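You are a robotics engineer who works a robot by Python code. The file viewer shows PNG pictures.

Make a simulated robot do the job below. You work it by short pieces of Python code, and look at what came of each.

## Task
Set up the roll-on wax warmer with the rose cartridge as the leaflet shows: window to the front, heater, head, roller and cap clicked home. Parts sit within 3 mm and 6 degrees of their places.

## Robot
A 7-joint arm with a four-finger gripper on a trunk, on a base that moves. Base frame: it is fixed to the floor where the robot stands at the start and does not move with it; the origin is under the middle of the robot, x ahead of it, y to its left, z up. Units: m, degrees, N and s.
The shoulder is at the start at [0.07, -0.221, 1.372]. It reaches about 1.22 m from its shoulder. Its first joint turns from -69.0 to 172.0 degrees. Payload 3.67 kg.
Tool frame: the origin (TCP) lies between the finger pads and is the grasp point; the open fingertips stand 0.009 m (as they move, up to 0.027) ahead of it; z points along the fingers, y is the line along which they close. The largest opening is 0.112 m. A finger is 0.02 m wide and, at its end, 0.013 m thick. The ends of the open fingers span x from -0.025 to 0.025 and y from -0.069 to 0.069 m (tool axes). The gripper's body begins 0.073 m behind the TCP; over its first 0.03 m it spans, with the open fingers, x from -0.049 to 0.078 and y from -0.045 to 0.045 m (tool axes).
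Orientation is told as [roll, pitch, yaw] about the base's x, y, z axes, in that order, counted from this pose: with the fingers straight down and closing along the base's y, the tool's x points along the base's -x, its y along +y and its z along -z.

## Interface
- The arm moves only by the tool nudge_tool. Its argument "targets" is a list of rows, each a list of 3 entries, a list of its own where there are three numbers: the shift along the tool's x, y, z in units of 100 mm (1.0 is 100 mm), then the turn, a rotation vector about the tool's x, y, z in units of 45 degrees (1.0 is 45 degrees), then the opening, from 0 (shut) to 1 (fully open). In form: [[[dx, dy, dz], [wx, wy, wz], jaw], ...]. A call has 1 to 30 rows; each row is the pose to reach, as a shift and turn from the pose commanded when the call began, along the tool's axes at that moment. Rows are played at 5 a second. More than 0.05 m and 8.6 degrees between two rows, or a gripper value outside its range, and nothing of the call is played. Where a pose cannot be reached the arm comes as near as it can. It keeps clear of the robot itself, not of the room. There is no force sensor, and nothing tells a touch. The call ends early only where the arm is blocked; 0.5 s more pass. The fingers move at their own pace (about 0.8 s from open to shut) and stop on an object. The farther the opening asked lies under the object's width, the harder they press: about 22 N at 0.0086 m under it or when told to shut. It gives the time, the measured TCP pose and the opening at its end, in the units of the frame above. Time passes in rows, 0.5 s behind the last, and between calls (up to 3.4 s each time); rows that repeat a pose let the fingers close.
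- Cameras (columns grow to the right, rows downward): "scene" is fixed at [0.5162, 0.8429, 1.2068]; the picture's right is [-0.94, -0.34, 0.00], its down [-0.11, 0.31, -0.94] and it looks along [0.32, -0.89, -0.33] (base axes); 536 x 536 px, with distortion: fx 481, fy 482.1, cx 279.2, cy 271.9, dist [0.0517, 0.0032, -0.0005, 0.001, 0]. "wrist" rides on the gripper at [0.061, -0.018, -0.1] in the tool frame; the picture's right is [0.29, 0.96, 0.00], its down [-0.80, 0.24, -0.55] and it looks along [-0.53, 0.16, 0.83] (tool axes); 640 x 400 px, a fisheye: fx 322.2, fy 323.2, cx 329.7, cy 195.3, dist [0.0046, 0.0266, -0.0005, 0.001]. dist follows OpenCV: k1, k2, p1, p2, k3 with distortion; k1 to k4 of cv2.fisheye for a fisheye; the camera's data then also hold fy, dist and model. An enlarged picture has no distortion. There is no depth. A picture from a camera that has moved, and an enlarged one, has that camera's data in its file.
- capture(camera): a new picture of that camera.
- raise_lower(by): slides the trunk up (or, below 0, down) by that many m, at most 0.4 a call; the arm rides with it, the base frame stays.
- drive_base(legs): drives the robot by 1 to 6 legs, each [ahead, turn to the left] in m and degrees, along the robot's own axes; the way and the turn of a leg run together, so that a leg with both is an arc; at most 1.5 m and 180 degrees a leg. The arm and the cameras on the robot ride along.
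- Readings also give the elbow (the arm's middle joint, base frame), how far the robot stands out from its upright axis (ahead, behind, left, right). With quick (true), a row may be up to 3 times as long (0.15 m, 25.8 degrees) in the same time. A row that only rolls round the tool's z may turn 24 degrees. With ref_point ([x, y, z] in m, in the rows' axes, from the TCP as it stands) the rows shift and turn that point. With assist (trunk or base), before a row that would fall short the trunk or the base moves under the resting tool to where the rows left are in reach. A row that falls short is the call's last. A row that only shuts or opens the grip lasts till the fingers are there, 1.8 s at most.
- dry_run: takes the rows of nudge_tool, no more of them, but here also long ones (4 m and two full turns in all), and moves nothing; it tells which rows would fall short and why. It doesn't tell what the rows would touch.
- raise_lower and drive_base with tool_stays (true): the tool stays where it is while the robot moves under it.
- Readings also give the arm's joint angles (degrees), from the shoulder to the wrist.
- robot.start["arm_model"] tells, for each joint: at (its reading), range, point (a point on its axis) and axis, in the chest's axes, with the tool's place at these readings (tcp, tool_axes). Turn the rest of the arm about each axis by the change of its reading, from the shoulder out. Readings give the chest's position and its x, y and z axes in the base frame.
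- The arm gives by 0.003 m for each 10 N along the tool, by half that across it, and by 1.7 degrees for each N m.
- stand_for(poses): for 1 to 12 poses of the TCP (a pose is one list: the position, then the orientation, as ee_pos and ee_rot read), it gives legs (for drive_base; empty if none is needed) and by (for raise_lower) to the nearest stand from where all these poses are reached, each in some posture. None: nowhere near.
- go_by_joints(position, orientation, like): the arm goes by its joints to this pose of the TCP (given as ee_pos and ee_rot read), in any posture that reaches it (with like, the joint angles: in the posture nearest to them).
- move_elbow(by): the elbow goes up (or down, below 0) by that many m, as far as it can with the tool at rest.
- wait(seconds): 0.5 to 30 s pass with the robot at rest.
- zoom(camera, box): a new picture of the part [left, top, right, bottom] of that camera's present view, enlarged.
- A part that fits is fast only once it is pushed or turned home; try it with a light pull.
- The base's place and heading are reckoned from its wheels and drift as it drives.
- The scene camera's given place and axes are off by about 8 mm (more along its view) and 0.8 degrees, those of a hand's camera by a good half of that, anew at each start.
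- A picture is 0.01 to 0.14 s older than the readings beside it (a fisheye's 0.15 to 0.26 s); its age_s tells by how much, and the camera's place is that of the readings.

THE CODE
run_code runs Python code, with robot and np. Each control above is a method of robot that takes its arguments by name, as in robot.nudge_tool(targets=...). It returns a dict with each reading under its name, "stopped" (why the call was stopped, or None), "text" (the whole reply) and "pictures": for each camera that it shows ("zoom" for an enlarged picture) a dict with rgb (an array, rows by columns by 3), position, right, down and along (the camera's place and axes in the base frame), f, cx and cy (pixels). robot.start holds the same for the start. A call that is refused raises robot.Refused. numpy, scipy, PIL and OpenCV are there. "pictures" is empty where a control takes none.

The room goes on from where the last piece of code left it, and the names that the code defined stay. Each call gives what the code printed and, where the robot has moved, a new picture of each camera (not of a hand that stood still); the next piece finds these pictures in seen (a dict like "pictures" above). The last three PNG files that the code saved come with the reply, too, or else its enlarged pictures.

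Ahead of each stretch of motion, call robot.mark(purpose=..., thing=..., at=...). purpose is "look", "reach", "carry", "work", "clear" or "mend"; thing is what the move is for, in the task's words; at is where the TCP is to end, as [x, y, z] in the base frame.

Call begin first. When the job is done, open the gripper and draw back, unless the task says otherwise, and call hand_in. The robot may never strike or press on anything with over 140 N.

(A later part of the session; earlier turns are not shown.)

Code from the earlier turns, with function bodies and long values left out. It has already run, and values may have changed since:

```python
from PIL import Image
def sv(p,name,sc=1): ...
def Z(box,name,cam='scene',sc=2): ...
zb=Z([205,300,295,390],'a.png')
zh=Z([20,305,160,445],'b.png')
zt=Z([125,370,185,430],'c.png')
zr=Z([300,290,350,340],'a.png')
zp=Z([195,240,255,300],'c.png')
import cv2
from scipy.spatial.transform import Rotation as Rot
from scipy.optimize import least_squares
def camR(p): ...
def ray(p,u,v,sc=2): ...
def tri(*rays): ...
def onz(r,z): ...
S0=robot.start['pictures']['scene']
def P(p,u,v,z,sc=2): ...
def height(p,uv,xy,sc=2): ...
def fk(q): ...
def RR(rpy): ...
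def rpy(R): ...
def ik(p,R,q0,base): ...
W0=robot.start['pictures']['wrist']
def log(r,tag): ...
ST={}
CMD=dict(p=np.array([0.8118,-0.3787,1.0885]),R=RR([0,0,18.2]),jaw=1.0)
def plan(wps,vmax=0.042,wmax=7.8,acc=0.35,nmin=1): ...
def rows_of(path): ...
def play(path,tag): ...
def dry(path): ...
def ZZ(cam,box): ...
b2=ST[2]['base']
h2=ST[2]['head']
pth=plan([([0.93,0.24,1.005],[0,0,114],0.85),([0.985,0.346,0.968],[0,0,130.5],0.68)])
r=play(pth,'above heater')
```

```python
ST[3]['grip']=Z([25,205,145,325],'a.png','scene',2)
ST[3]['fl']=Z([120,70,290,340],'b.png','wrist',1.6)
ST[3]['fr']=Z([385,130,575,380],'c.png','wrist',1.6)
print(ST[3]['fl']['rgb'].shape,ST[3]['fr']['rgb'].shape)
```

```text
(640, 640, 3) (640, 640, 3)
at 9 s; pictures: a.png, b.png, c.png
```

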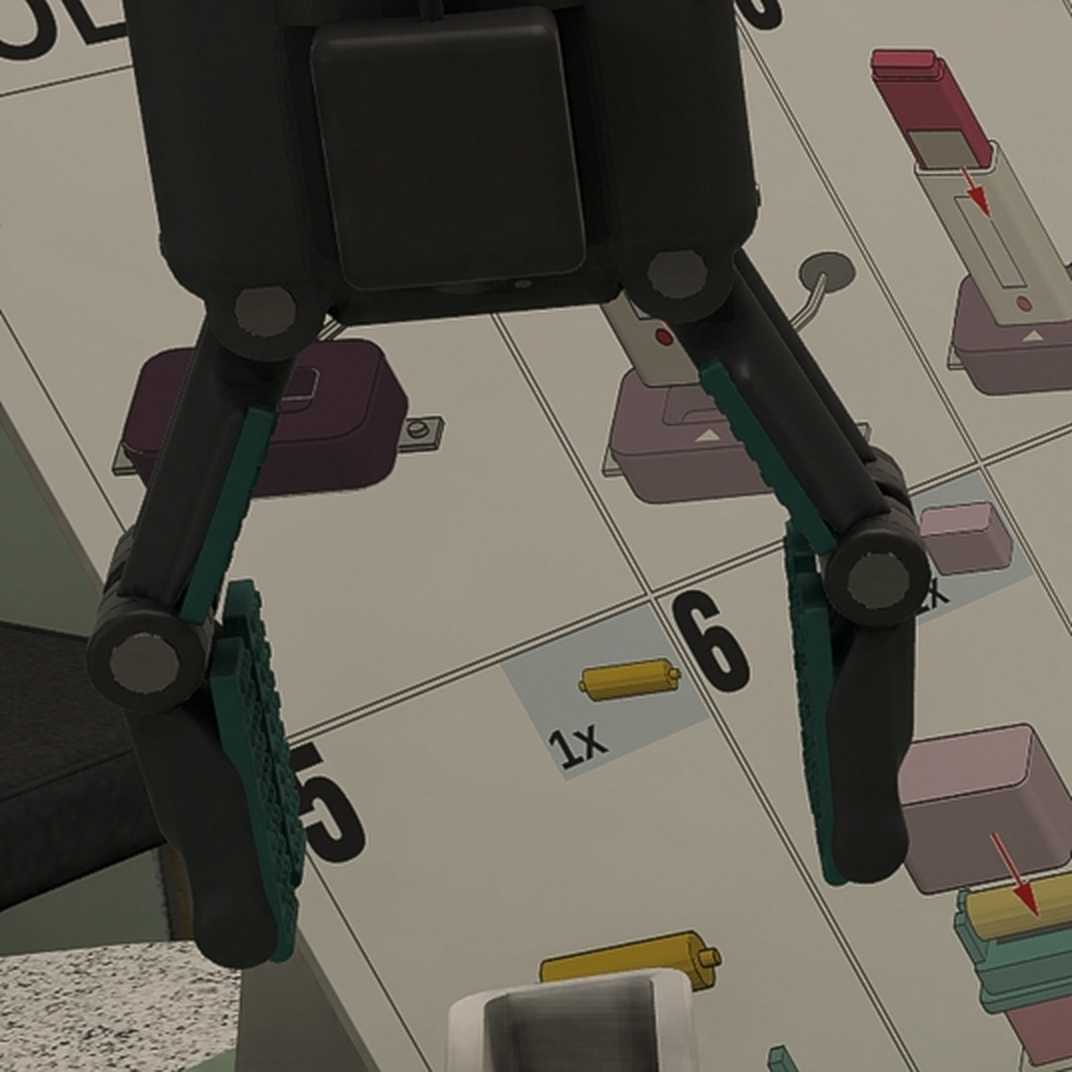

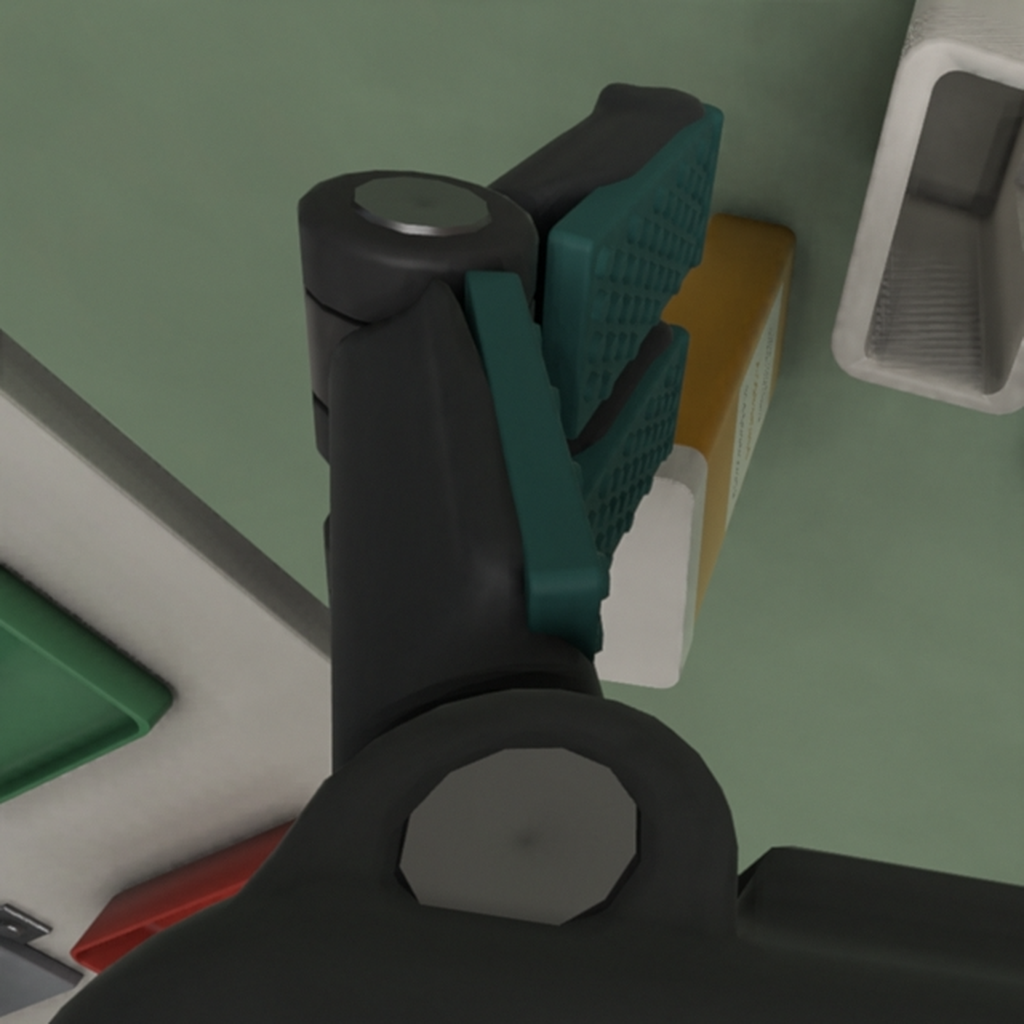

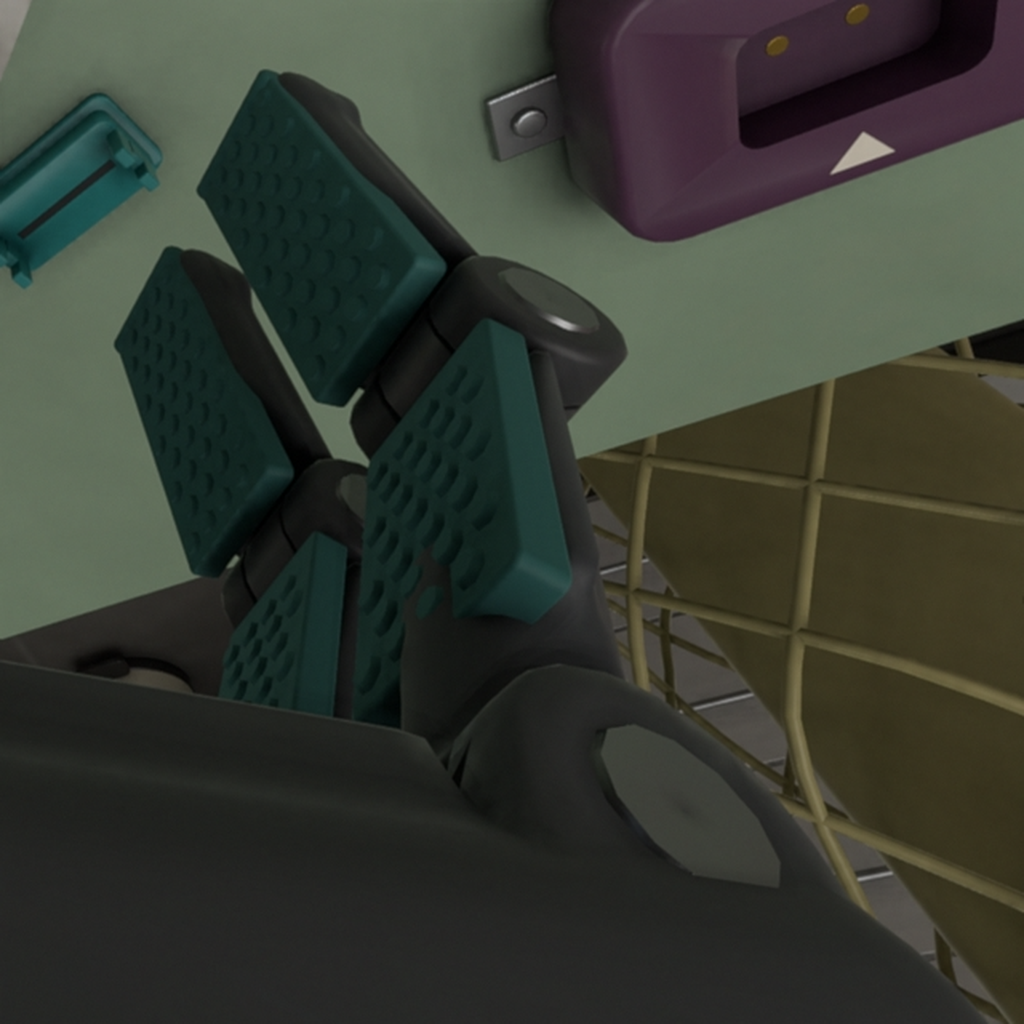

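```python
sv(ST[2]['roll'],'a.png',1.6); sv(ST[1]['grip'],'b.png',2)
im=np.hstack([ST[2]['leaf']['rgb'],ST[1]['leaf']['rgb']]);Image.fromarray(im).save('c.png')
```

```text
at 9 s; pictures: a.png, b.png, c.png
```

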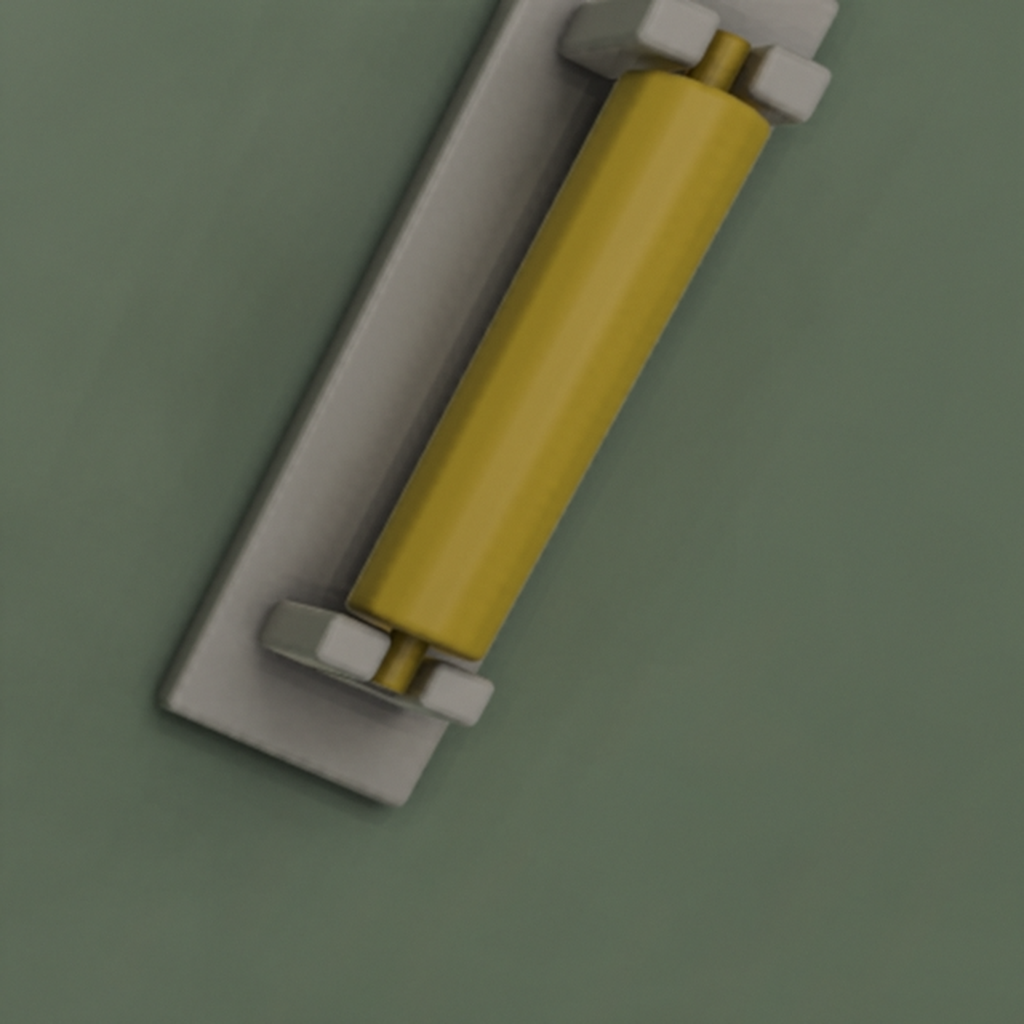

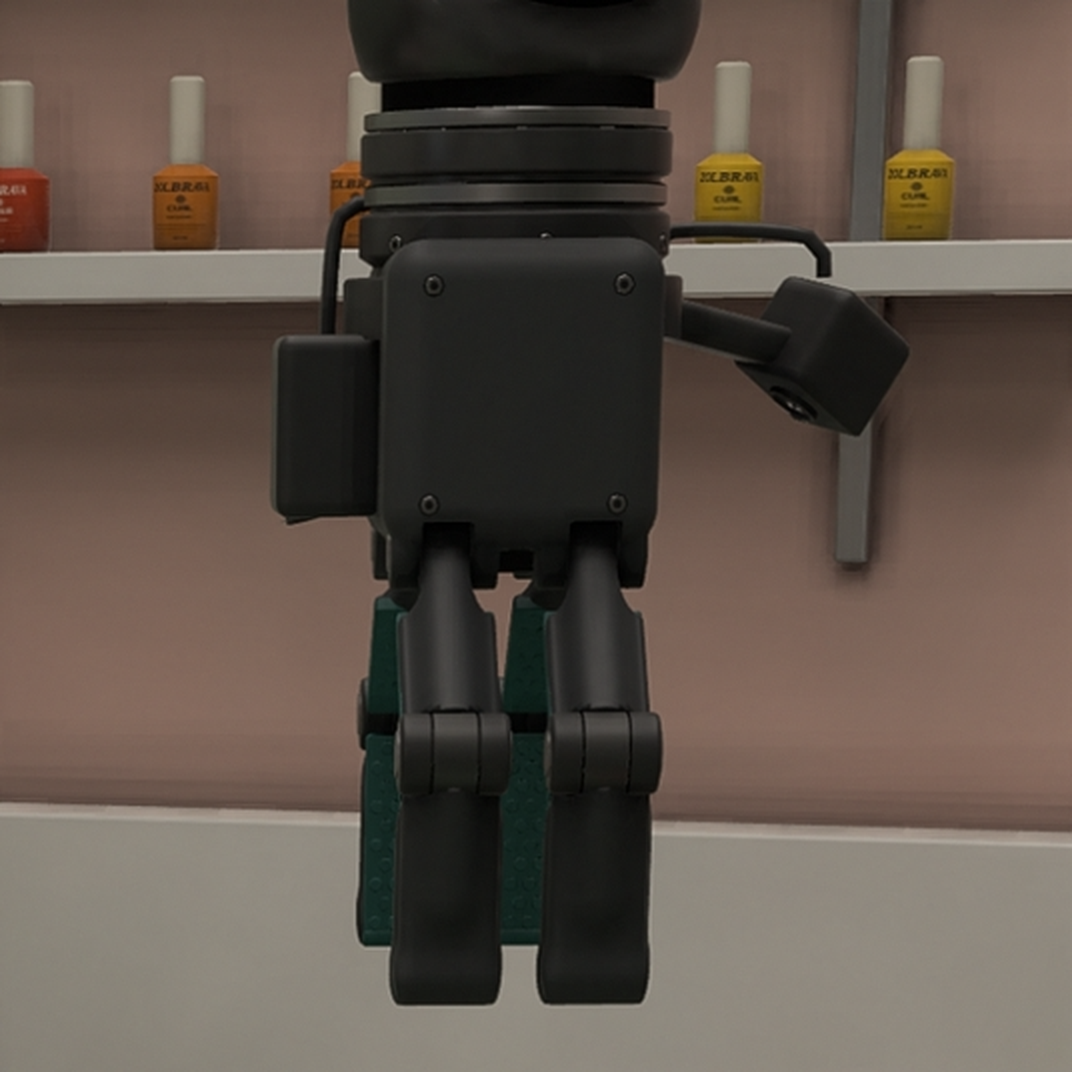

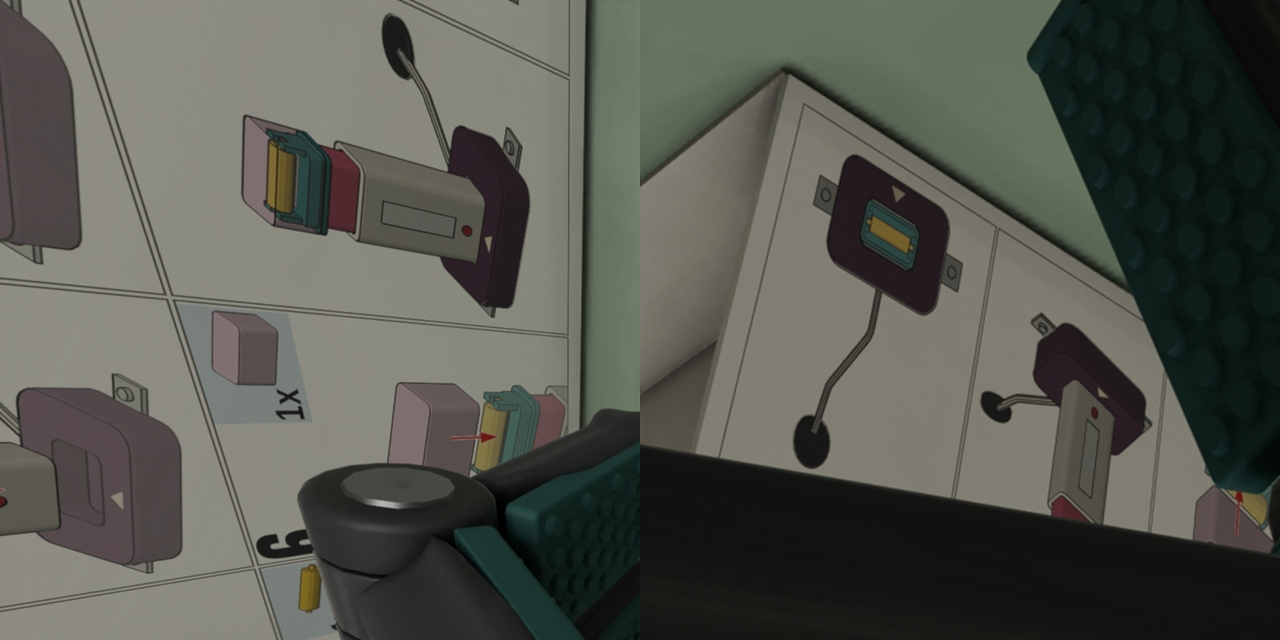

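```python
zl=ZZ('scene',[110,250,200,340])
def nrm(p,u,v,sc):
    o,d=ray(p,u,v,sc); c=camR(p).T@d; return c/np.linalg.norm(c)
b3=ST[3]['base'];h3=ST[3]['head'];r1=ST[1]['roll'];r2=ST[2]['roll'];l1=ST[1]['leaf'];l2=ST[2]['leaf']
OBS=[]  # (point name, cam 'S' or station, unit dir, sigma rad)
def ob(name,cam,p,u,v,sc=None,s=1.0):
    if sc is None: sc=2 if cam=='S' else 1.6
    OBS.append((name,cam,nrm(p,u,v,sc),s*(0.0003 if cam=='S' else 0.0006)))
for n,L in dict(
 apex=[('S',zb,729,461),(2,b2,638,690),(3,b3,546,706)],
 tm=[('S',zb,821,450),(2,b2,722,667),(3,b3,589,732)],
 tp=[('S',zb,773,497),(2,b2,681,753),(3,b3,499,764)],
 dm=[('S',zb,600,496),(2,b2,501,543),(3,b3,538,547)],
 dp=[(2,b2,458,649),(3,b3,429,590)],
 s1=[('S',zt,625,425),(2,h2,835,399),(3,h3,693,412)],
 s2=[('S',zt,661,427),(3,h3,716,435)],
 s3=[(2,h2,853,534),(3,h3,326,707)],
 s4=[(2,h2,868,534),(3,h3,349,728)],
 p1=[('S',zt,590,246),(2,h2,793,409),(3,h3,748,404)],
 p2=[('S',zt,725,254),(2,h2,860,411),(3,h3,846,501)],
 p3=[('S',zt,357,594),(2,h2,822,606),(3,h3,249,804)],
 p4=[('S',zt,503,604),(2,h2,885,607),(3,h3,346,887)],
 red=[('S',zh,686,518),(2,h2,297,346)],
 q1=[(1,r1,408,532),(2,r2,680,30)],
 q2=[('S',zr,687,335),(1,r1,487,476),(2,r2,790,84)],
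 q3=[('S',zr,387,507),(1,r1,575,733),(2,r2,353,647)],
 q4=[('S',zr,507,528),(1,r1,659,678),(2,r2,457,694)],
 lred=[('S',zl,691,473),(2,l2,467,231,1),(1,l1,455,413,1)],
 lcross=[('S',zl,307,83),(2,l2,170,297,1)],
 l67=[('S',zl,680,764),(2,l2,568,335,1)],
 l78=[('S',zl,1012,562),(2,l2,568,77,1),(1,l1,357,229,1)],
 lcor=[('S',zp,424,770),(1,l1,164,104,1)],
 ).items():
    for o in L: ob(n,*o,s=(2.5 if len(o)==5 else 1))
# gripper points: (group, sx, sy, cam, station, dir, sigma)
GOBS=[]
def gob(g,sx,sy,cam,st,p,u,v,s=1.0):
    GOBS.append((g,sx,sy,cam,st,nrm(p,u,v,2 if cam=='S' else 1.6),s*(0.0003 if cam=='S' else 0.0015)))
g1,g2,g3=ST[1]['grip'],ST[2]['grip'],ST[3]['grip'];fl,fr=ST[3]['fl'],ST[3]['fr']
for a in [('A',-1,-1,'S',2,g2,317,503),('A',-1,1,'S',2,g2,609,512),('B112',-1,-1,'S',2,g2,125,708),('B112',-1,1,'S',2,g2,834,746),
 ('A',-1,-1,'S',3,g3,266,311),('A',-1,1,'S',3,g3,677,273),('B76',-1,-1,'S',3,g3,144,663),('B76',-1,1,'S',3,g3,878,580),
 ('A',1,-1,'W',3,fl,526,838),('A',1,1,'W',3,fr,684,808),('B76',1,-1,'W',3,fl,423,202),('B76',1,1,'W',3,fr,548,299),
 ('SU',-1,1,'S',2,g2,690,198),('SU',1,1,'S',2,g2,775,188),('SL',-1,1,'S',2,g2,694,455),('SL',1,1,'S',2,g2,779,436),
 ('SU',-1,1,'S',1,g1,433,285),('SU',1,1,'S',1,g1,624,284),('SL',-1,1,'S',1,g1,429,504),('SL',1,1,'S',1,g1,617,503),
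 ('T76',1,1,'W',3,fr,266,70,2),('T76',-1,1,'W',3,fr,113,345,2),('T76',1,-1,'W',3,fl,724,110,2),('T76',-1,-1,'S',3,g3,292,958,3),('T76',-1,1,'S',3,g3,826,884,3),
 ('U76',1,1,'W',3,fr,196,190,2),('U76',-1,1,'W',3,fr,168,247,2),('U76',-1,-1,'W',3,fl,690,332,2),('U76',1,-1,'W',3,fl,699,265,2),
 ('T112',-1,-1,'S',2,g2,203,981,3),('T112',1,-1,'S',2,g2,329,931,3),('T112',-1,1,'S',2,g2,773,1026,3),
 ('B112',1,-1,'W',2,l2,(398+.5)*1.6-.5,(484+.5)*1.6-.5)]: gob(*a)
G0=dict(A=[0.028,0.029,-0.073],B112=[0.026,0.066,-0.038],B76=[0.026,0.049,-0.027],SU=[0.02,0.045,-0.135],SL=[0.02,0.045,-0.087],T76=[0.025,0.038,0.02],U76=[0.005,0.038,0.02],T112=[0.025,0.056,0.009])
ST[1]['cmd']=dict(p=np.array([0.8118,-0.3787,1.0885]),R=RR([0,0,18.2]))
# nominal mount
MR0=Rot.from_matrix([RR(ST[k]['r']['ee_rot']).T@camR(ST[k]['W']) for k in ST]+[RR(robot.start['ee_rot']).T@camR(W0)]).mean().as_matrix()
MP0=np.array([0.061,-0.018,-0.1]); print(MR0.T)
SP0=np.array(S0['position']);SR0=camR(S0)
rv=lambda v:Rot.from_rotvec(v).as_matrix()
lg=lambda M:Rot.from_matrix(M).as_rotvec()
CAL={}
def BA(verbose=True):
    sts=sorted(k for k in ST if any(o[1]==k for o in OBS) or any(g[4]==k for g in GOBS))
    names=sorted({o[0] for o in OBS}); gn=sorted({g[0] for g in GOBS})
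    def cam0(c):
        if c=='S': return SP0,SR0
        return np.array(ST[c]['W']['position']),camR(ST[c]['W'])
    X0=[tri(*[(cam0(o[1])[0],cam0(o[1])[1]@o[2]) for o in OBS if o[0]==n])[0] for n in names]
    x0=np.r_[np.zeros(12+6*len(sts)),np.ravel(X0),np.ravel([G0[g] for g in gn])]
    def unpack(x):
        S=(SP0+x[:3],rv(x[3:6])@SR0);M=(MP0+x[6:9],rv(x[9:12])@MR0);T={}
        for i,k in enumerate(sts):
            v=x[12+6*i:18+6*i];T[k]=(np.array(ST[k]['r']['ee_pos'])+v[:3],rv(v[3:])@RR(ST[k]['r']['ee_rot']))
        o=12+6*len(sts);X=dict(zip(names,x[o:o+3*len(names)].reshape(-1,3)));G=dict(zip(gn,x[o+3*len(names):].reshape(-1,3)))
        return S,M,T,X,G
    def f(x,show=False):
        S,M,T,X,G=unpack(x);res=[x[:3]/0.008,x[3:6]/0.012,x[6:9]/0.004,x[9:12]/0.007]
        for i,k in enumerate(sts):
            v=x[12+6*i:18+6*i];res+=[v[:3]/0.0012,v[3:]/0.0025]
            W=ST[k]['W'];res+=[(T[k][0]+T[k][1]@MP0-W['position'])/0.0012,lg(T[k][1]@MR0@camR(W).T)/0.003]
            if not ST[k].get('contact'):
                res+=[(T[k][0]-ST[k]['cmd']['p'])/0.002,lg(T[k][1]@ST[k]['cmd']['R'].T)/0.003]
        for n,c,d,s in OBS:
            p,R=S if c=='S' else (T[c][0]+T[c][1]@M[0],T[c][1]@M[1])
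            e=R.T@(X[n]-p);e=(e/np.linalg.norm(e)-d)/s;res.append(e)
            if show and np.linalg.norm(e)>2: print('  big',n,c,np.linalg.norm(e).round(1))
        for g,sx,sy,c,st,d,s in GOBS:
            Y=G[g]*[sx,sy,1]
            e=S[1].T@(T[st][0]+T[st][1]@Y-S[0]) if c=='S' else M[1].T@(Y-M[0])
            e=(e/np.linalg.norm(e)-d)/s;res.append(e)
            if show and np.linalg.norm(e)>2: print('  big',g,sx,sy,c,st,np.linalg.norm(e).round(1))
        res.append([(G['T112'][2]-0.009)/0.0005,(G['T112'][1]-0.056)/0.0007,(G['T76'][1]-0.0382)/0.0007,(G['T76'][0]-0.025)/0.0005,(G['T112'][0]-0.025)/0.0005,(G['T76'][2]-G['U76'][2])/0.0002,(G['T76'][1]-G['U76'][1])/0.0002,(G['B76'][0]-G['B112'][0])/0.0001])
        return np.concatenate(res)
    s=least_squares(f,x0,loss='soft_l1',x_scale=0.001)
    S,M,T,X,G=unpack(s.x);CAL.update(S=S,M=M,T=T,X=X,G=G)
    if verbose:
        f(s.x,True);print('cost',s.cost,len(s.fun)); print('scene',s.x[:3]*1000,np.degrees(s.x[3:6]));print('mount',s.x[6:9]*1000,np.degrees(s.x[9:12]))
        for k in sts: print(k,T[k][0],rpy(T[k][1]).round(2),'vs cmd',((T[k][0]-ST[k]['cmd']['p'])*1000).round(1),np.degrees(lg(T[k][1]@ST[k]['cmd']['R'].T)).round(2))
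        if verbose==1:
            for n in names: print(n,X[n])
            for g in gn: print(g,G[g])
BA()
```

```text
[[ 0.2884  0.9575  0.0006]
 [-0.7972  0.2405 -0.5537]
 [-0.5303  0.1592  0.8327]]
  big s1 2 7.3
  big q2 S 2.3
  big A -1 1 S 3 2.1
  big B76 -1 -1 S 3 6.8
  big B76 -1 1 S 3 7.8
  big B76 1 -1 W 3 3.0
  big T76 1 1 W 3 2.1
  big T76 -1 -1 S 3 3.1
  big T76 -1 1 S 3 3.3
cost 63.56622765437008 353
scene [-0.6444 10.8977 -3.6133] [-0.3299 -0.5973 -0.0805]
mount [ 0.2941 -3.1488 -0.7812] [-0.5375  0.1487  0.0337]
1 [ 0.8119 -0.3778  1.0881] [ 0.13  0.12 18.33] vs cmd [ 0.1  0.9 -0.4] [0.08 0.16 0.13]
2 [0.849  0.0706 1.0416] [ 0.12  0.1  87.76] vs cmd [-1.   0.6  1.6] [-0.09  0.12 -0.24]
3 [0.9827 0.3469 0.9686] [ -0.02  -0.07 130.64] vs cmd [-2.3  0.9  0.6] [0.06 0.02 0.14]
apex [0.7903 0.155  0.8297]
dm [0.8159 0.1428 0.8138]
dp [0.8176 0.1627 0.8135]
l67 [1.0334 0.0824 0.8115]
l78 [ 1.0248 -0.0172  0.812 ]
lcor [ 1.0161 -0.1162  0.8117]
lcross [1.0982 0.0773 0.9249]
lred [1.0513 0.0446 0.8486]
p1 [0.8918 0.3319 0.8245]
p2 [0.8805 0.3294 0.8246]
p3 [0.8809 0.3801 0.8246]
p4 [0.8697 0.3776 0.8245]
q1 [ 0.734  -0.0448  0.8207]
q2 [ 0.7227 -0.0439  0.821 ]
q3 [0.7388 0.0045 0.821 ]
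q4 [0.7272 0.0056 0.821 ]
red [0.9737 0.3327 0.8286]
s1 [0.8861 0.337  0.8123]
s2 [0.8833 0.3362 0.8121]
s3 [0.878  0.3734 0.8124]
s4 [0.8752 0.3728 0.8124]
tm [0.7787 0.1479 0.8298]
tp [0.7801 0.1643 0.8297]
A [ 0.0265  0.0278 -0.0778]
B112 [ 0.0267  0.0687 -0.0402]
B76 [ 0.0267  0.0524 -0.0284]
SL [ 0.019   0.0405 -0.0868]
SU [ 0.019   0.0405 -0.1288]
T112 [0.025  0.0562 0.009 ]
T76 [0.025  0.0402 0.0205]
U76 [0.005  0.0403 0.0204]
at 9 s; pictures: 044_zoom.png
```

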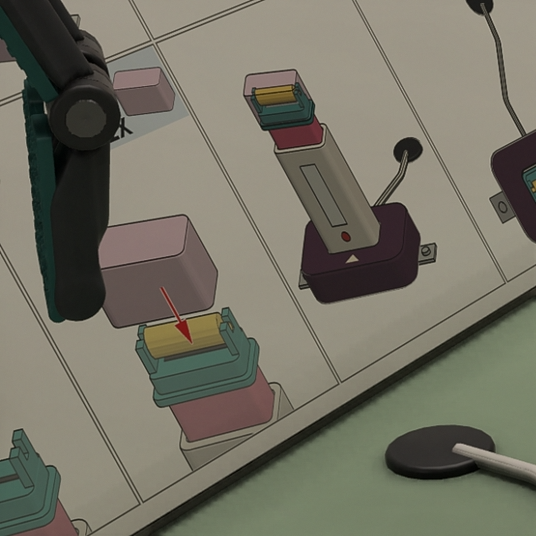

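```python
def toolray(cam,st,d):
    if cam=='S':
        p,R=CAL['T'][st];return R.T@(CAL['S'][0]-p),R.T@CAL['S'][1]@d
    return CAL['M'][0],CAL['M'][1]@d
for g,sx,sy,c,st,d,s in GOBS:
    if g[0] in 'ABTU':
        o,dd=toolray(c,st,d);x=CAL['G'][g][0]*sx
        print(g,sx,sy,c,st,((o+dd*(x-o[0])/dd[0])*1000).round(1))
```

```text
A -1 -1 S 2 [-26.5 -28.  -77.7]
A -1 1 S 2 [-26.5  27.8 -77.7]
B112 -1 -1 S 2 [-26.7 -68.5 -40.4]
B112 -1 1 S 2 [-26.7  68.7 -40. ]
A -1 -1 S 3 [-26.5 -27.7 -78.2]
A -1 1 S 3 [-26.5  27.9 -78.2]
B76 -1 -1 S 3 [-26.7 -51.1 -28. ]
B76 -1 1 S 3 [-26.7  50.9 -27.8]
A 1 -1 W 3 [ 26.5 -27.8 -77.8]
A 1 1 W 3 [ 26.5  27.8 -77.8]
B76 1 -1 W 3 [ 26.7 -52.8 -28.4]
B76 1 1 W 3 [ 26.7  52.2 -28.9]
T76 1 1 W 3 [25.  41.3 20.6]
T76 -1 1 W 3 [-25.   40.6  20.7]
T76 1 -1 W 3 [ 25.  -40.2  20.5]
T76 -1 -1 S 3 [-25.  -38.3  21.1]
T76 -1 1 S 3 [-25.   38.1  21. ]
U76 1 1 W 3 [ 5.  40.8 21.2]
U76 -1 1 W 3 [-5.  41.  20.7]
U76 -1 -1 W 3 [ -5.  -40.1  20.4]
U76 1 -1 W 3 [  5.  -40.2  20. ]
T112 -1 -1 S 2 [-25.  -56.4   8.8]
T112 1 -1 S 2 [ 25.  -56.6   8.8]
T112 -1 1 S 2 [-25.   56.1   9.4]
B112 1 -1 W 2 [ 26.7 -68.7 -40.2]
at 9 s; pictures: none, as the robot has not moved
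```

```python
rc=robot.capture(camera='wrist'); print(rc['text'])
w=rc['pictures']['wrist']; print({a:b for a,b in w.items() if a!='rgb'})
d=np.abs(w['rgb'].astype(int)-ST[3]['W']['rgb']).max(2)
fl2=ZZ('wrist',[120,70,290,340]); hz=ZZ('wrist',[255,32,405,182])
d2=np.abs(fl2['rgb'].astype(int)-fl['rgb']).max(2); d3=np.abs(hz['rgb'].astype(int)-ST[3]['heat']['rgb']).max(2)
Image.fromarray(np.clip(np.vstack([np.hstack([d,d*0]),np.hstack([d2,d3])])*4,0,255).astype(np.uint8)).save('a.png')
```

```text
taken
{'position': array([1.0356, 0.3131, 1.0684]), 'right': array([-0.5385, -0.8426, -0.002 ]), 'down': array([-0.7021,  0.4473,  0.5541]), 'along': array([-0.466 ,  0.2999, -0.8324]), 'f': 322.2, 'cx': 329.7, 'cy': 195.3, 'fy': 323.2, 'dist': array([ 0.0046,  0.0266, -0.0005,  0.001 ]), 'model': 'fisheye', 'age_s': 0.199}
at 9 s; pictures: a.png
```

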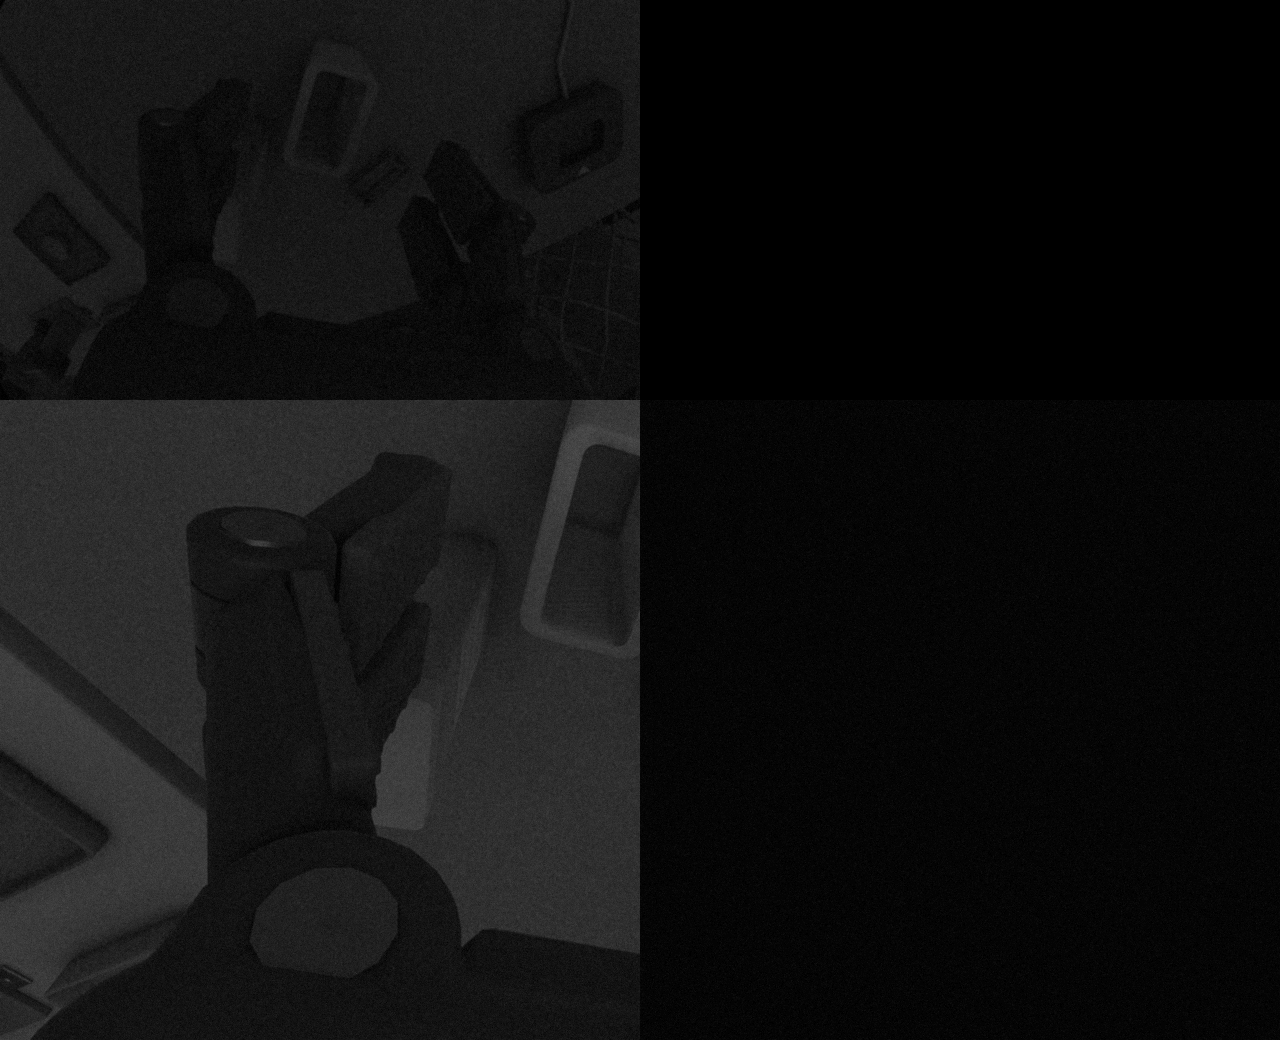

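```python
GOBS=[((g[0]+'w',)+g[1:] if (g[3]=='W' and g[0] in('B76','T76','U76')) else g) for g in GOBS]
OBS=[o for o in OBS if not(o[0]=='s1' and o[1]==2)]
G0.update(B76w=G0['B76'],T76w=G0['T76'],U76w=G0['U76'])
import inspect
def gprior(G):
    L=lambda b:np.hypot(*(G[b]-G['A'])[1:])
    return [(G['T112'][2]-0.009)/0.0005,(G['T112'][1]-0.056)/0.0007,(G['T76'][1]-0.0382)/0.0007,(G['T76'][0]-0.025)/0.0005,(G['T76w'][0]-0.025)/0.0005,(G['T112'][0]-0.025)/0.0005,
      (G['T76w'][2]-G['U76w'][2])/0.0002,(G['T76w'][1]-G['U76w'][1])/0.0002,(G['B76'][0]-G['B112'][0])/0.0001,(G['B76w'][0]-G['B112'][0])/0.0001,(L('B76')-L('B112'))/0.0002,(L('B76w')-L('B112'))/0.0002]
def BA(verbose=True):
    sts=sorted(k for k in ST if any(o[1]==k for o in OBS) or any(g[4]==k for g in GOBS))
    names=sorted({o[0] for o in OBS}); gn=sorted({g[0] for g in GOBS})
    def cam0(c):
        if c=='S': return SP0,SR0
        return np.array(ST[c]['W']['position']),camR(ST[c]['W'])
    X0=[CAL['X'][n] if n in CAL.get('X',{}) else tri(*[(cam0(o[1])[0],cam0(o[1])[1]@o[2]) for o in OBS if o[0]==n])[0] for n in names]
    x0=np.r_[np.zeros(12+6*len(sts)),np.ravel(X0),np.ravel([G0[g] for g in gn])]
    def unpack(x):
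        S=(SP0+x[:3],rv(x[3:6])@SR0);M=(MP0+x[6:9],rv(x[9:12])@MR0);T={}
        for i,k in enumerate(sts):
            v=x[12+6*i:18+6*i];T[k]=(np.array(ST[k]['r']['ee_pos'])+v[:3],rv(v[3:])@ST[k]['Rr'])
        o=12+6*len(sts);X=dict(zip(names,x[o:o+3*len(names)].reshape(-1,3)));G=dict(zip(gn,x[o+3*len(names):].reshape(-1,3)))
        return S,M,T,X,G
    for k in sts: ST[k]['Rr']=RR(ST[k]['r']['ee_rot']); ST[k]['Rw']=camR(ST[k]['W'])
    def f(x,show=False):
        S,M,T,X,G=unpack(x);res=[x[:3]/0.008,x[3:6]/0.012,x[6:9]/0.004,x[9:12]/0.007]
        for i,k in enumerate(sts):
            v=x[12+6*i:18+6*i];res+=[v[:3]/0.0012,v[3:]/0.0025]
            W=ST[k]['W'];res+=[(T[k][0]+T[k][1]@MP0-W['position'])/0.0012,lg(T[k][1]@MR0@ST[k]['Rw'].T)/0.003]
            if not ST[k].get('contact'):
                res+=[(T[k][0]-ST[k]['cmd']['p'])/0.002,lg(T[k][1]@ST[k]['cmd']['R'].T)/0.003]
        for n,c,d,s in OBS:
            p,R=S if c=='S' else (T[c][0]+T[c][1]@M[0],T[c][1]@M[1])
            e=R.T@(X[n]-p);e=(e/np.linalg.norm(e)-d)/s;res.append(e)
            if show and np.linalg.norm(e)>2: print('  big',n,c,np.linalg.norm(e).round(1))
        for g,sx,sy,c,st,d,s in GOBS:
            Y=G[g]*[sx,sy,1]
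            e=S[1].T@(T[st][0]+T[st][1]@Y-S[0]) if c=='S' else M[1].T@(Y-M[0])
            e=(e/np.linalg.norm(e)-d)/s;res.append(e)
            if show and np.linalg.norm(e)>2: print('  big',g,sx,sy,c,st,np.linalg.norm(e).round(1))
        res.append(gprior(G))
        return np.concatenate(res)
    s=least_squares(f,x0,loss='soft_l1',x_scale=0.001)
    S,M,T,X,G=unpack(s.x);CAL.update(S=S,M=M,X=X,G=G);CAL['T'].update(T)
    if verbose:
        f(s.x,True);print('cost',s.cost,len(s.fun)); print('scene',s.x[:3]*1000,np.degrees(s.x[3:6]));print('mount',s.x[6:9]*1000,np.degrees(s.x[9:12]))
        for k in sts: print(k,T[k][0],rpy(T[k][1]).round(2),'vs cmd',((T[k][0]-ST[k]['cmd']['p'])*1000).round(1),np.degrees(lg(T[k][1]@ST[k]['cmd']['R'].T)).round(2))
        if verbose==1:
            for n in names: print(n,X[n])
            for g in gn: print(g,G[g])
BA(2); print(CAL['G'])
def cam(c):
    if isinstance(c,str): return CAL['S'] if c=='S' else CAL['M']
    p,R=CAL['T'][c];return p+R@CAL['M'][0],R@CAL['M'][1]
def proj(pic,c,X):
    p,R=cam(c);Y=(np.atleast_2d(X)-p)@R
    return np.c_[pic['f']*Y[:,0]/Y[:,2]+pic['cx'],pic['f']*Y[:,1]/Y[:,2]+pic['cy']]
def cray(pic,c,u,v,sc=None):
    if sc is None: sc=2 if c=='S' else 1.6
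    p,R=cam(c);return p,R@nrm(pic,u,v,sc)
from scipy.ndimage import map_coordinates, gaussian_filter
def segpts(seg,c,n=14):
    # seg=(A,B,r,outward): straight edge, rounded by r about the axis AB; silhouette on the outward side
    A,B,r,out=seg;X=A+np.linspace(0,1,n)[:,None]*(B-A)
    if r:
        m=np.cross(B-A,A-cam(c)[0]);m/=np.linalg.norm(m)
        X=X+m*r*np.sign(m@out)
    return X
def findedge(pic,uv,w):
    if 'sm' not in pic: pic['sm']=gaussian_filter(np.sqrt(pic['rgb'].astype(float)+4),(0.7,0.7,0))
    t=uv[-1]-uv[0];L=np.linalg.norm(t);t/=L;n=np.array([-t[1],t[0]]);s=np.arange(-w,w+.01,0.25);st=L/(len(uv)-1)
    al=np.linspace(-st/2,st/2,7)
    Q=uv[:,None,None,:]+s[None,:,None,None]*n+al[None,None,:,None]*t
    V=np.stack([map_coordinates(pic['sm'][...,k],[Q[...,1],Q[...,0]],order=1,mode='nearest').mean(2) for k in range(3)],-1)
    g=np.linalg.norm(np.gradient(V,axis=1),axis=2)*np.exp(-0.5*(s/(w*1.2))**2)
    off=s[g.argmax(1)];H=pic['rgb'].shape[0]
    ok=(np.abs(off)<w-0.3)&(uv.min(1)>2)&(uv.max(1)<H-3)
    return uv+off[:,None]*n,n,ok
def efit(model,par,free,views,ws=(8,4,2.5),prior=None,show=True):
    par=dict(par)
    for w in ws:
        m=model(par);E=[]
        for pic,c,names in views:
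            for nm in names:
                nm,rng=(nm,(0,1)) if isinstance(nm,str) else (nm[0],nm[1:])
                def sub(sg,rng=rng): return (sg[0]+rng[0]*(sg[1]-sg[0]),sg[0]+rng[1]*(sg[1]-sg[0]))+sg[2:]
                X=segpts(sub(m[nm]),c);q,n,ok=findedge(pic,proj(pic,c,X),w)
                p,R=cam(c);mm=((X.mean(0)-p)@R[:,2])/pic['f']*1000
                E.append((pic,c,nm,sub,q,n,ok,mm))
        def f(x,det=False):
            pp=dict(par);pp.update(zip(free,x));m=model(pp)
            res=[(((proj(pic,c,segpts(sub(m[nm]),c))-q)@n)*mm)[ok] for pic,c,nm,sub,q,n,ok,mm in E]
            if det: return res
            if prior: res.append([(pp[k]-v[0])/v[1]*0.15 for k,v in prior.items()])
            return np.concatenate(res)
        s=least_squares(f,[par[k] for k in free],loss='soft_l1',f_scale=0.1,x_scale=[1 if k in('yaw','rx','ry') else 0.001 for k in free])
        par.update(zip(free,s.x))
    if show:
        print({k:round(float(v),4) for k,v in par.items()})
        print(' ',[(str(e[1]),e[2],round(float(np.median(r_)),2),round(float(np.std(r_)),2)) for e,r_ in zip(E,f(s.x,True)) if len(r_)])
    return par
def overlay(model,par,views,name,allseg=False,size=800):
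    m=model(par);ims=[]
    for pic,c,names in views:
        k=size/pic['rgb'].shape[0]
        im=cv2.resize((255*(pic['rgb']/255.)**0.75).astype(np.uint8),(size,size),interpolation=cv2.INTER_CUBIC)
        for nm in (m if allseg else names):
            nm,rng=(nm,(0,1)) if isinstance(nm,str) else (nm[0],nm[1:])
            sg=m[nm];sg=(sg[0]+rng[0]*(sg[1]-sg[0]),sg[0]+rng[1]*(sg[1]-sg[0]))+sg[2:]
            for u in (proj(pic,c,segpts(sg,c))+.5)*k-.5:
                if np.abs(u).max()<5000: cv2.circle(im,(int(u[0]*16),int(u[1]*16)),20,(0,255,255),-1,cv2.LINE_AA,4)
        ims.append(im)
    Image.fromarray(np.hstack(ims)).save(name)
def frame(p):
    R=Rot.from_euler('xyz',[p.get('rx',0),p.get('ry',0),p['yaw']],degrees=True).as_matrix();o=np.array([p['x'],p['y'],p['z']]);return o,R
def rect(m,pre,o,R,a,b,z,rc,r=0,up=1,cx=0,cy=0):
    # a: full size along local x (thickness), b: along local y (length); edges f(-x) b(+x) l(+y) r(-y)
    a/=2;b/=2;T=lambda *v:o+R@(np.array(v)+[cx,cy,0]);zz=z-up*r;k=rc+0.0008
    m[pre+'f']=(T(-a+r,-b+k,zz),T(-a+r,b-k,zz),r,R@[-1,0,up]);m[pre+'b']=(T(a-r,-b+k,zz),T(a-r,b-k,zz),r,R@[1,0,up])
    m[pre+'l']=(T(-a+k,b-r,zz),T(a-k,b-r,zz),r,R@[0,1,up]);m[pre+'r']=(T(-a+k,-b+r,zz),T(a-k,-b+r,zz),r,R@[0,-1,up])
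def verts(m,pre,o,R,a,b,z0,z1,rc):
    for n,sx,sy in(('fl',-1,1),('fr',-1,-1),('bl',1,1),('br',1,-1)):
        m[pre+n]=(o+R@[sx*(a/2-rc),sy*(b/2-rc),z0],o+R@[sx*(a/2-rc),sy*(b/2-rc),z1],rc,R@[sx,sy,0])
def socket(p):
    m={};o,R=frame(p);rect(m,'s',o,R,p['a'],p['b'],0,0.007);return m
vs=[(zb,'S',['sb','sr',('sl',0.4,1)]),(b2,2,['sf','sb','sr']),(b3,3,['sf','sb','sl','sr'])]
SOCK=efit(socket,dict(x=0.8167,y=0.1527,z=0.8295,yaw=-5,a=0.037,b=0.059),['x','y','z','yaw','a','b'],vs)
overlay(socket,SOCK,vs,'a.png',True,640)
def heater(p):
    m={};o,R=frame(p);H=p['h']
    rect(m,'i',o,R,p['ia'],p['ib'],H,0.004);rect(m,'t',o,R,p['a'],p['b'],H,p['rc'],p['re']);rect(m,'u',o,R,p['a'],p['b'],0,p['rc'],p['re'],-1)
    verts(m,'v',o,R,p['a'],p['b'],0.004,H-0.004,p['rc']);return m
HE0=dict(x=0.9868,y=0.3455,z=0.800,yaw=40.3,a=0.035,b=0.058,ia=0.026,ib=0.051,h=0.115,rc=0.006,re=0.0015)
vh=[(zh,'S',['ib','if','ir','il','tr','vbl','ul']),(ST[3]['heat'],3,['if','ib','ir','tf','tb','tl','vfr','vbr'])]
overlay(heater,HE0,vh,'b.png',True)
```

```text
big q2 S 2.4
cost 24.67357417610277 354
scene [-1.2218 11.1032 -3.8259] [-0.3439 -0.5887 -0.0517]
mount [ 0.3007 -3.2735 -0.8476] [-0.5567  0.0972 -0.0281]
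1 [ 0.8119 -0.3779  1.088 ] [ 0.1   0.15 18.33] vs cmd [ 0.1  0.8 -0.5] [0.05 0.17 0.13]
2 [0.849  0.0705 1.0414] [ 0.15  0.11 87.76] vs cmd [-1.   0.5  1.4] [-0.1   0.15 -0.24]
3 [0.9826 0.3471 0.9688] [ -0.07  -0.06 130.6 ] vs cmd [-2.4  1.1  0.8] [ 0.09 -0.01  0.1 ]
{'A': array([ 0.0263,  0.0279, -0.0778]), 'B112': array([ 0.0265,  0.0688, -0.0402]), 'B76': array([ 0.0265,  0.051 , -0.0274]), 'B76w': array([ 0.0265,  0.053 , -0.0283]), 'SL': array([ 0.019 ,  0.0407, -0.0868]), 'SU': array([ 0.019 ,  0.0407, -0.1288]), 'T112': array([0.025 , 0.0563, 0.009 ]), 'T76': array([0.025 , 0.0382, 0.0215]), 'T76w': array([0.025 , 0.0404, 0.0201]), 'U76w': array([0.005 , 0.0404, 0.0201])}
{'x': 0.8165, 'y': 0.153, 'z': 0.8292, 'yaw': -5.1901, 'a': 0.0389, 'b': 0.0609}
  [('S', 'sb', -0.01, 0.03), ('S', 'sr', -0.08, 0.03), ('S', 'sl', -0.14, 0.07), ('2', 'sf', 0.0, 0.02), ('2', 'sb', -0.01, 0.03), ('2', 'sr', -0.06, 0.02), ('3', 'sf', 0.0, 0.02), ('3', 'sb', -0.01, 0.05), ('3', 'sl', 0.04, 0.09), ('3', 'sr', 0.15, 0.04)]
at 9 s; pictures: a.png, b.png
```

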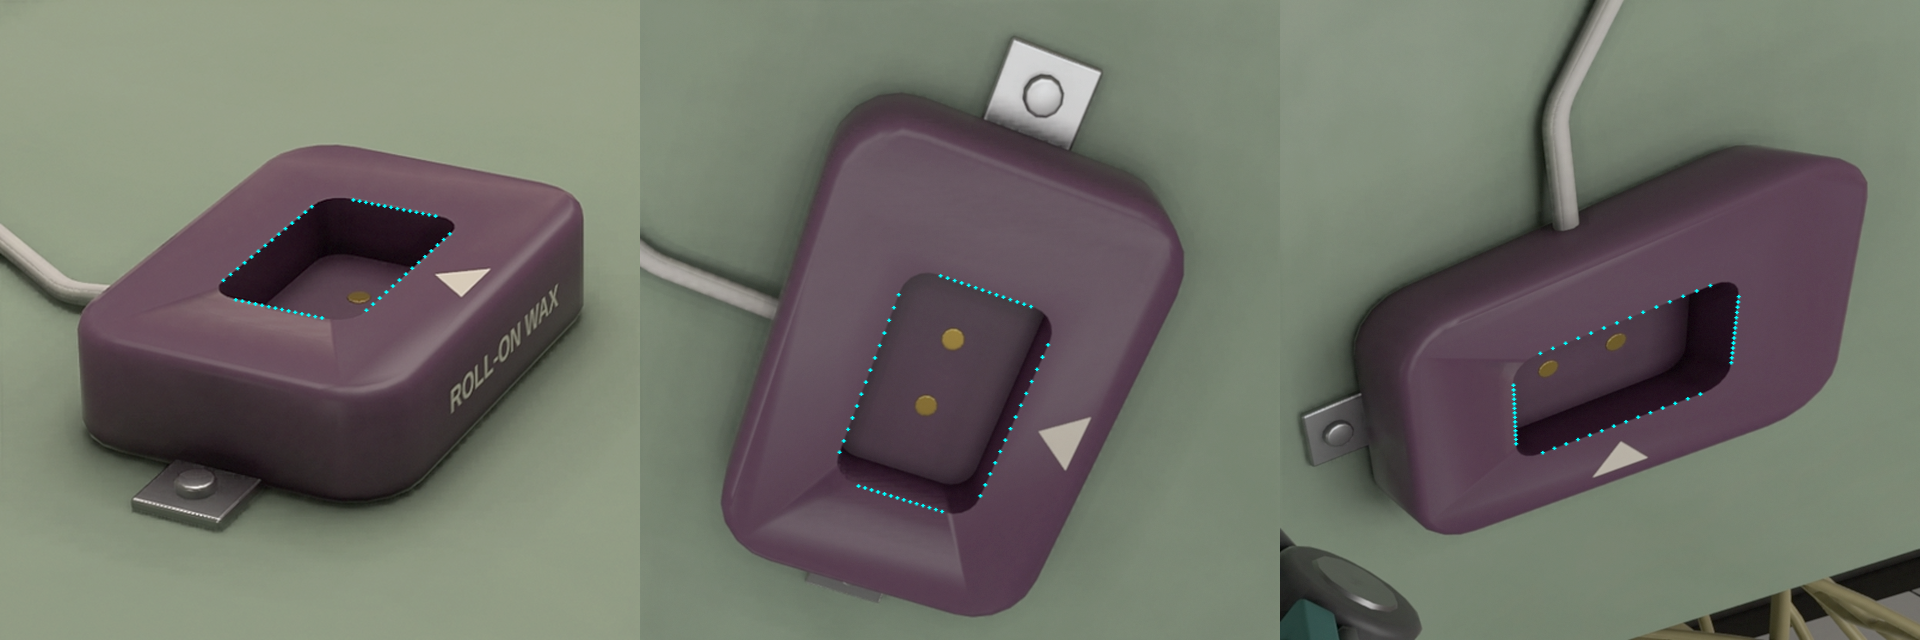

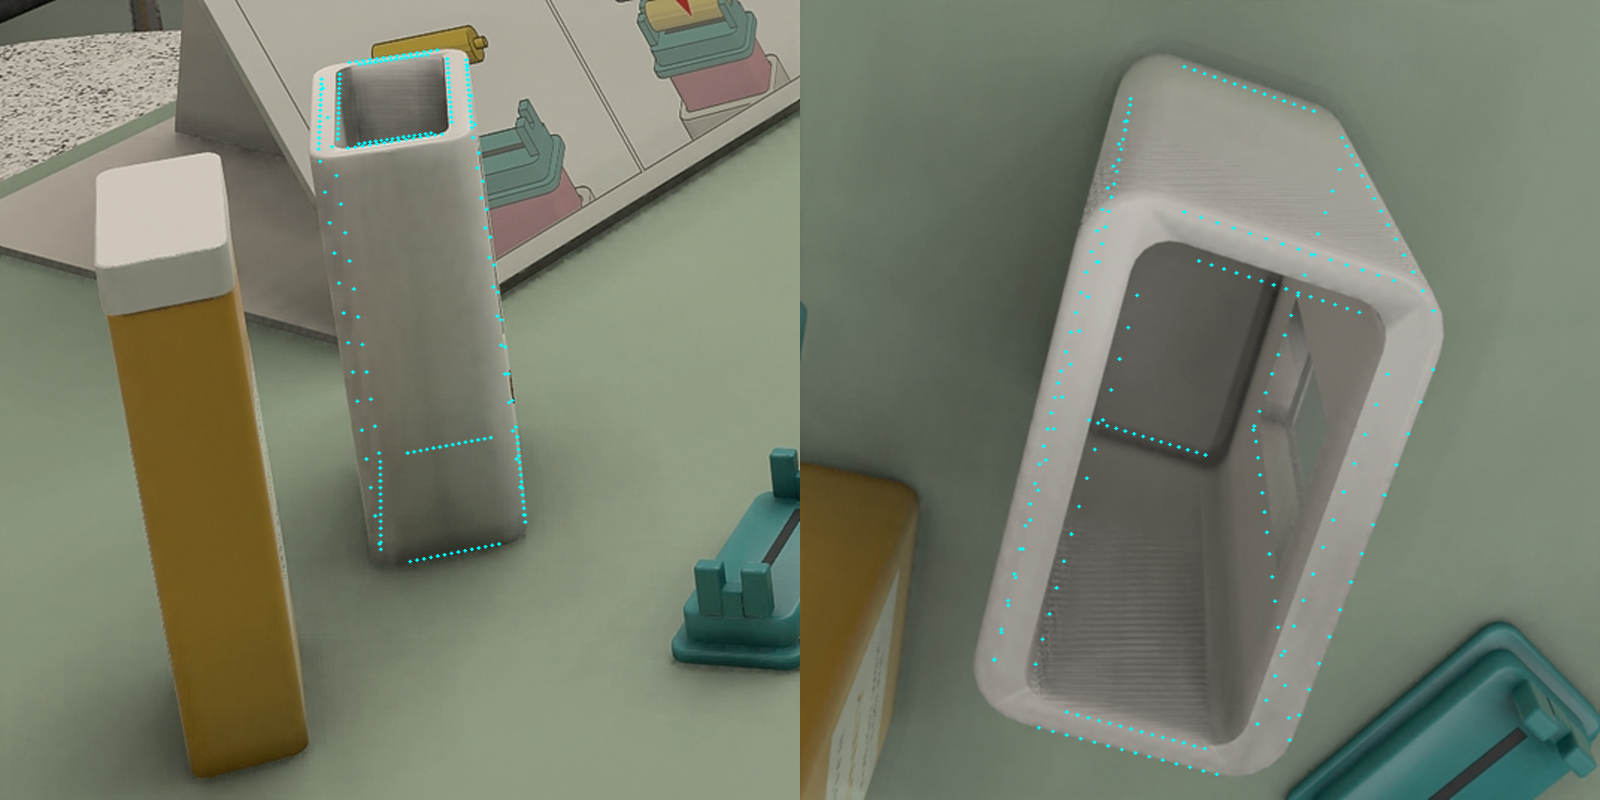

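```python
HE0.update(x=0.9880,y=0.3458,a=0.037,b=0.059,ia=0.026,ib=0.052,h=0.114,z=0.7995)
vh=[(zh,'S',['ib','if','ir','il','tr','tb','vbl','ul']),(ST[3]['heat'],3,['if','ib','ir','tf','tb','tl',('vfr',0,0.7),('vbr',0,0.7),'ur'])]
HE=efit(heater,HE0,['x','y','z','yaw','a','b','ia','ib','h','rc'],vh,ws=(14,8,4,2.5),prior=dict(rc=(0.006,0.001)))
overlay(heater,HE,vh,'b.png',False)
```

```text
{'x': 0.9878, 'y': 0.3459, 'z': 0.7994, 'yaw': 40.5084, 'a': 0.0376, 'b': 0.0591, 'ia': 0.0261, 'ib': 0.0525, 'h': 0.1152, 'rc': 0.0062, 're': 0.0015}
  [('S', 'ib', 0.08, 0.08), ('S', 'if', 0.18, 0.09), ('S', 'ir', -0.83, 0.41), ('S', 'il', 0.06, 0.04), ('S', 'tr', -0.13, 0.03), ('S', 'tb', 0.18, 0.1), ('S', 'vbl', 0.09, 0.13), ('S', 'ul', 0.0, 0.15), ('3', 'if', -0.09, 0.02), ('3', 'ib', -0.03, 0.01), ('3', 'ir', 0.03, 0.01), ('3', 'tf', -0.01, 0.02), ('3', 'tb', -0.03, 0.01), ('3', 'tl', -0.04, 0.02), ('3', 'vfr', -0.03, 0.02), ('3', 'vbr', -0.05, 0.04), ('3', 'ur', -0.01, 0.03)]
at 9 s; pictures: b.png
```

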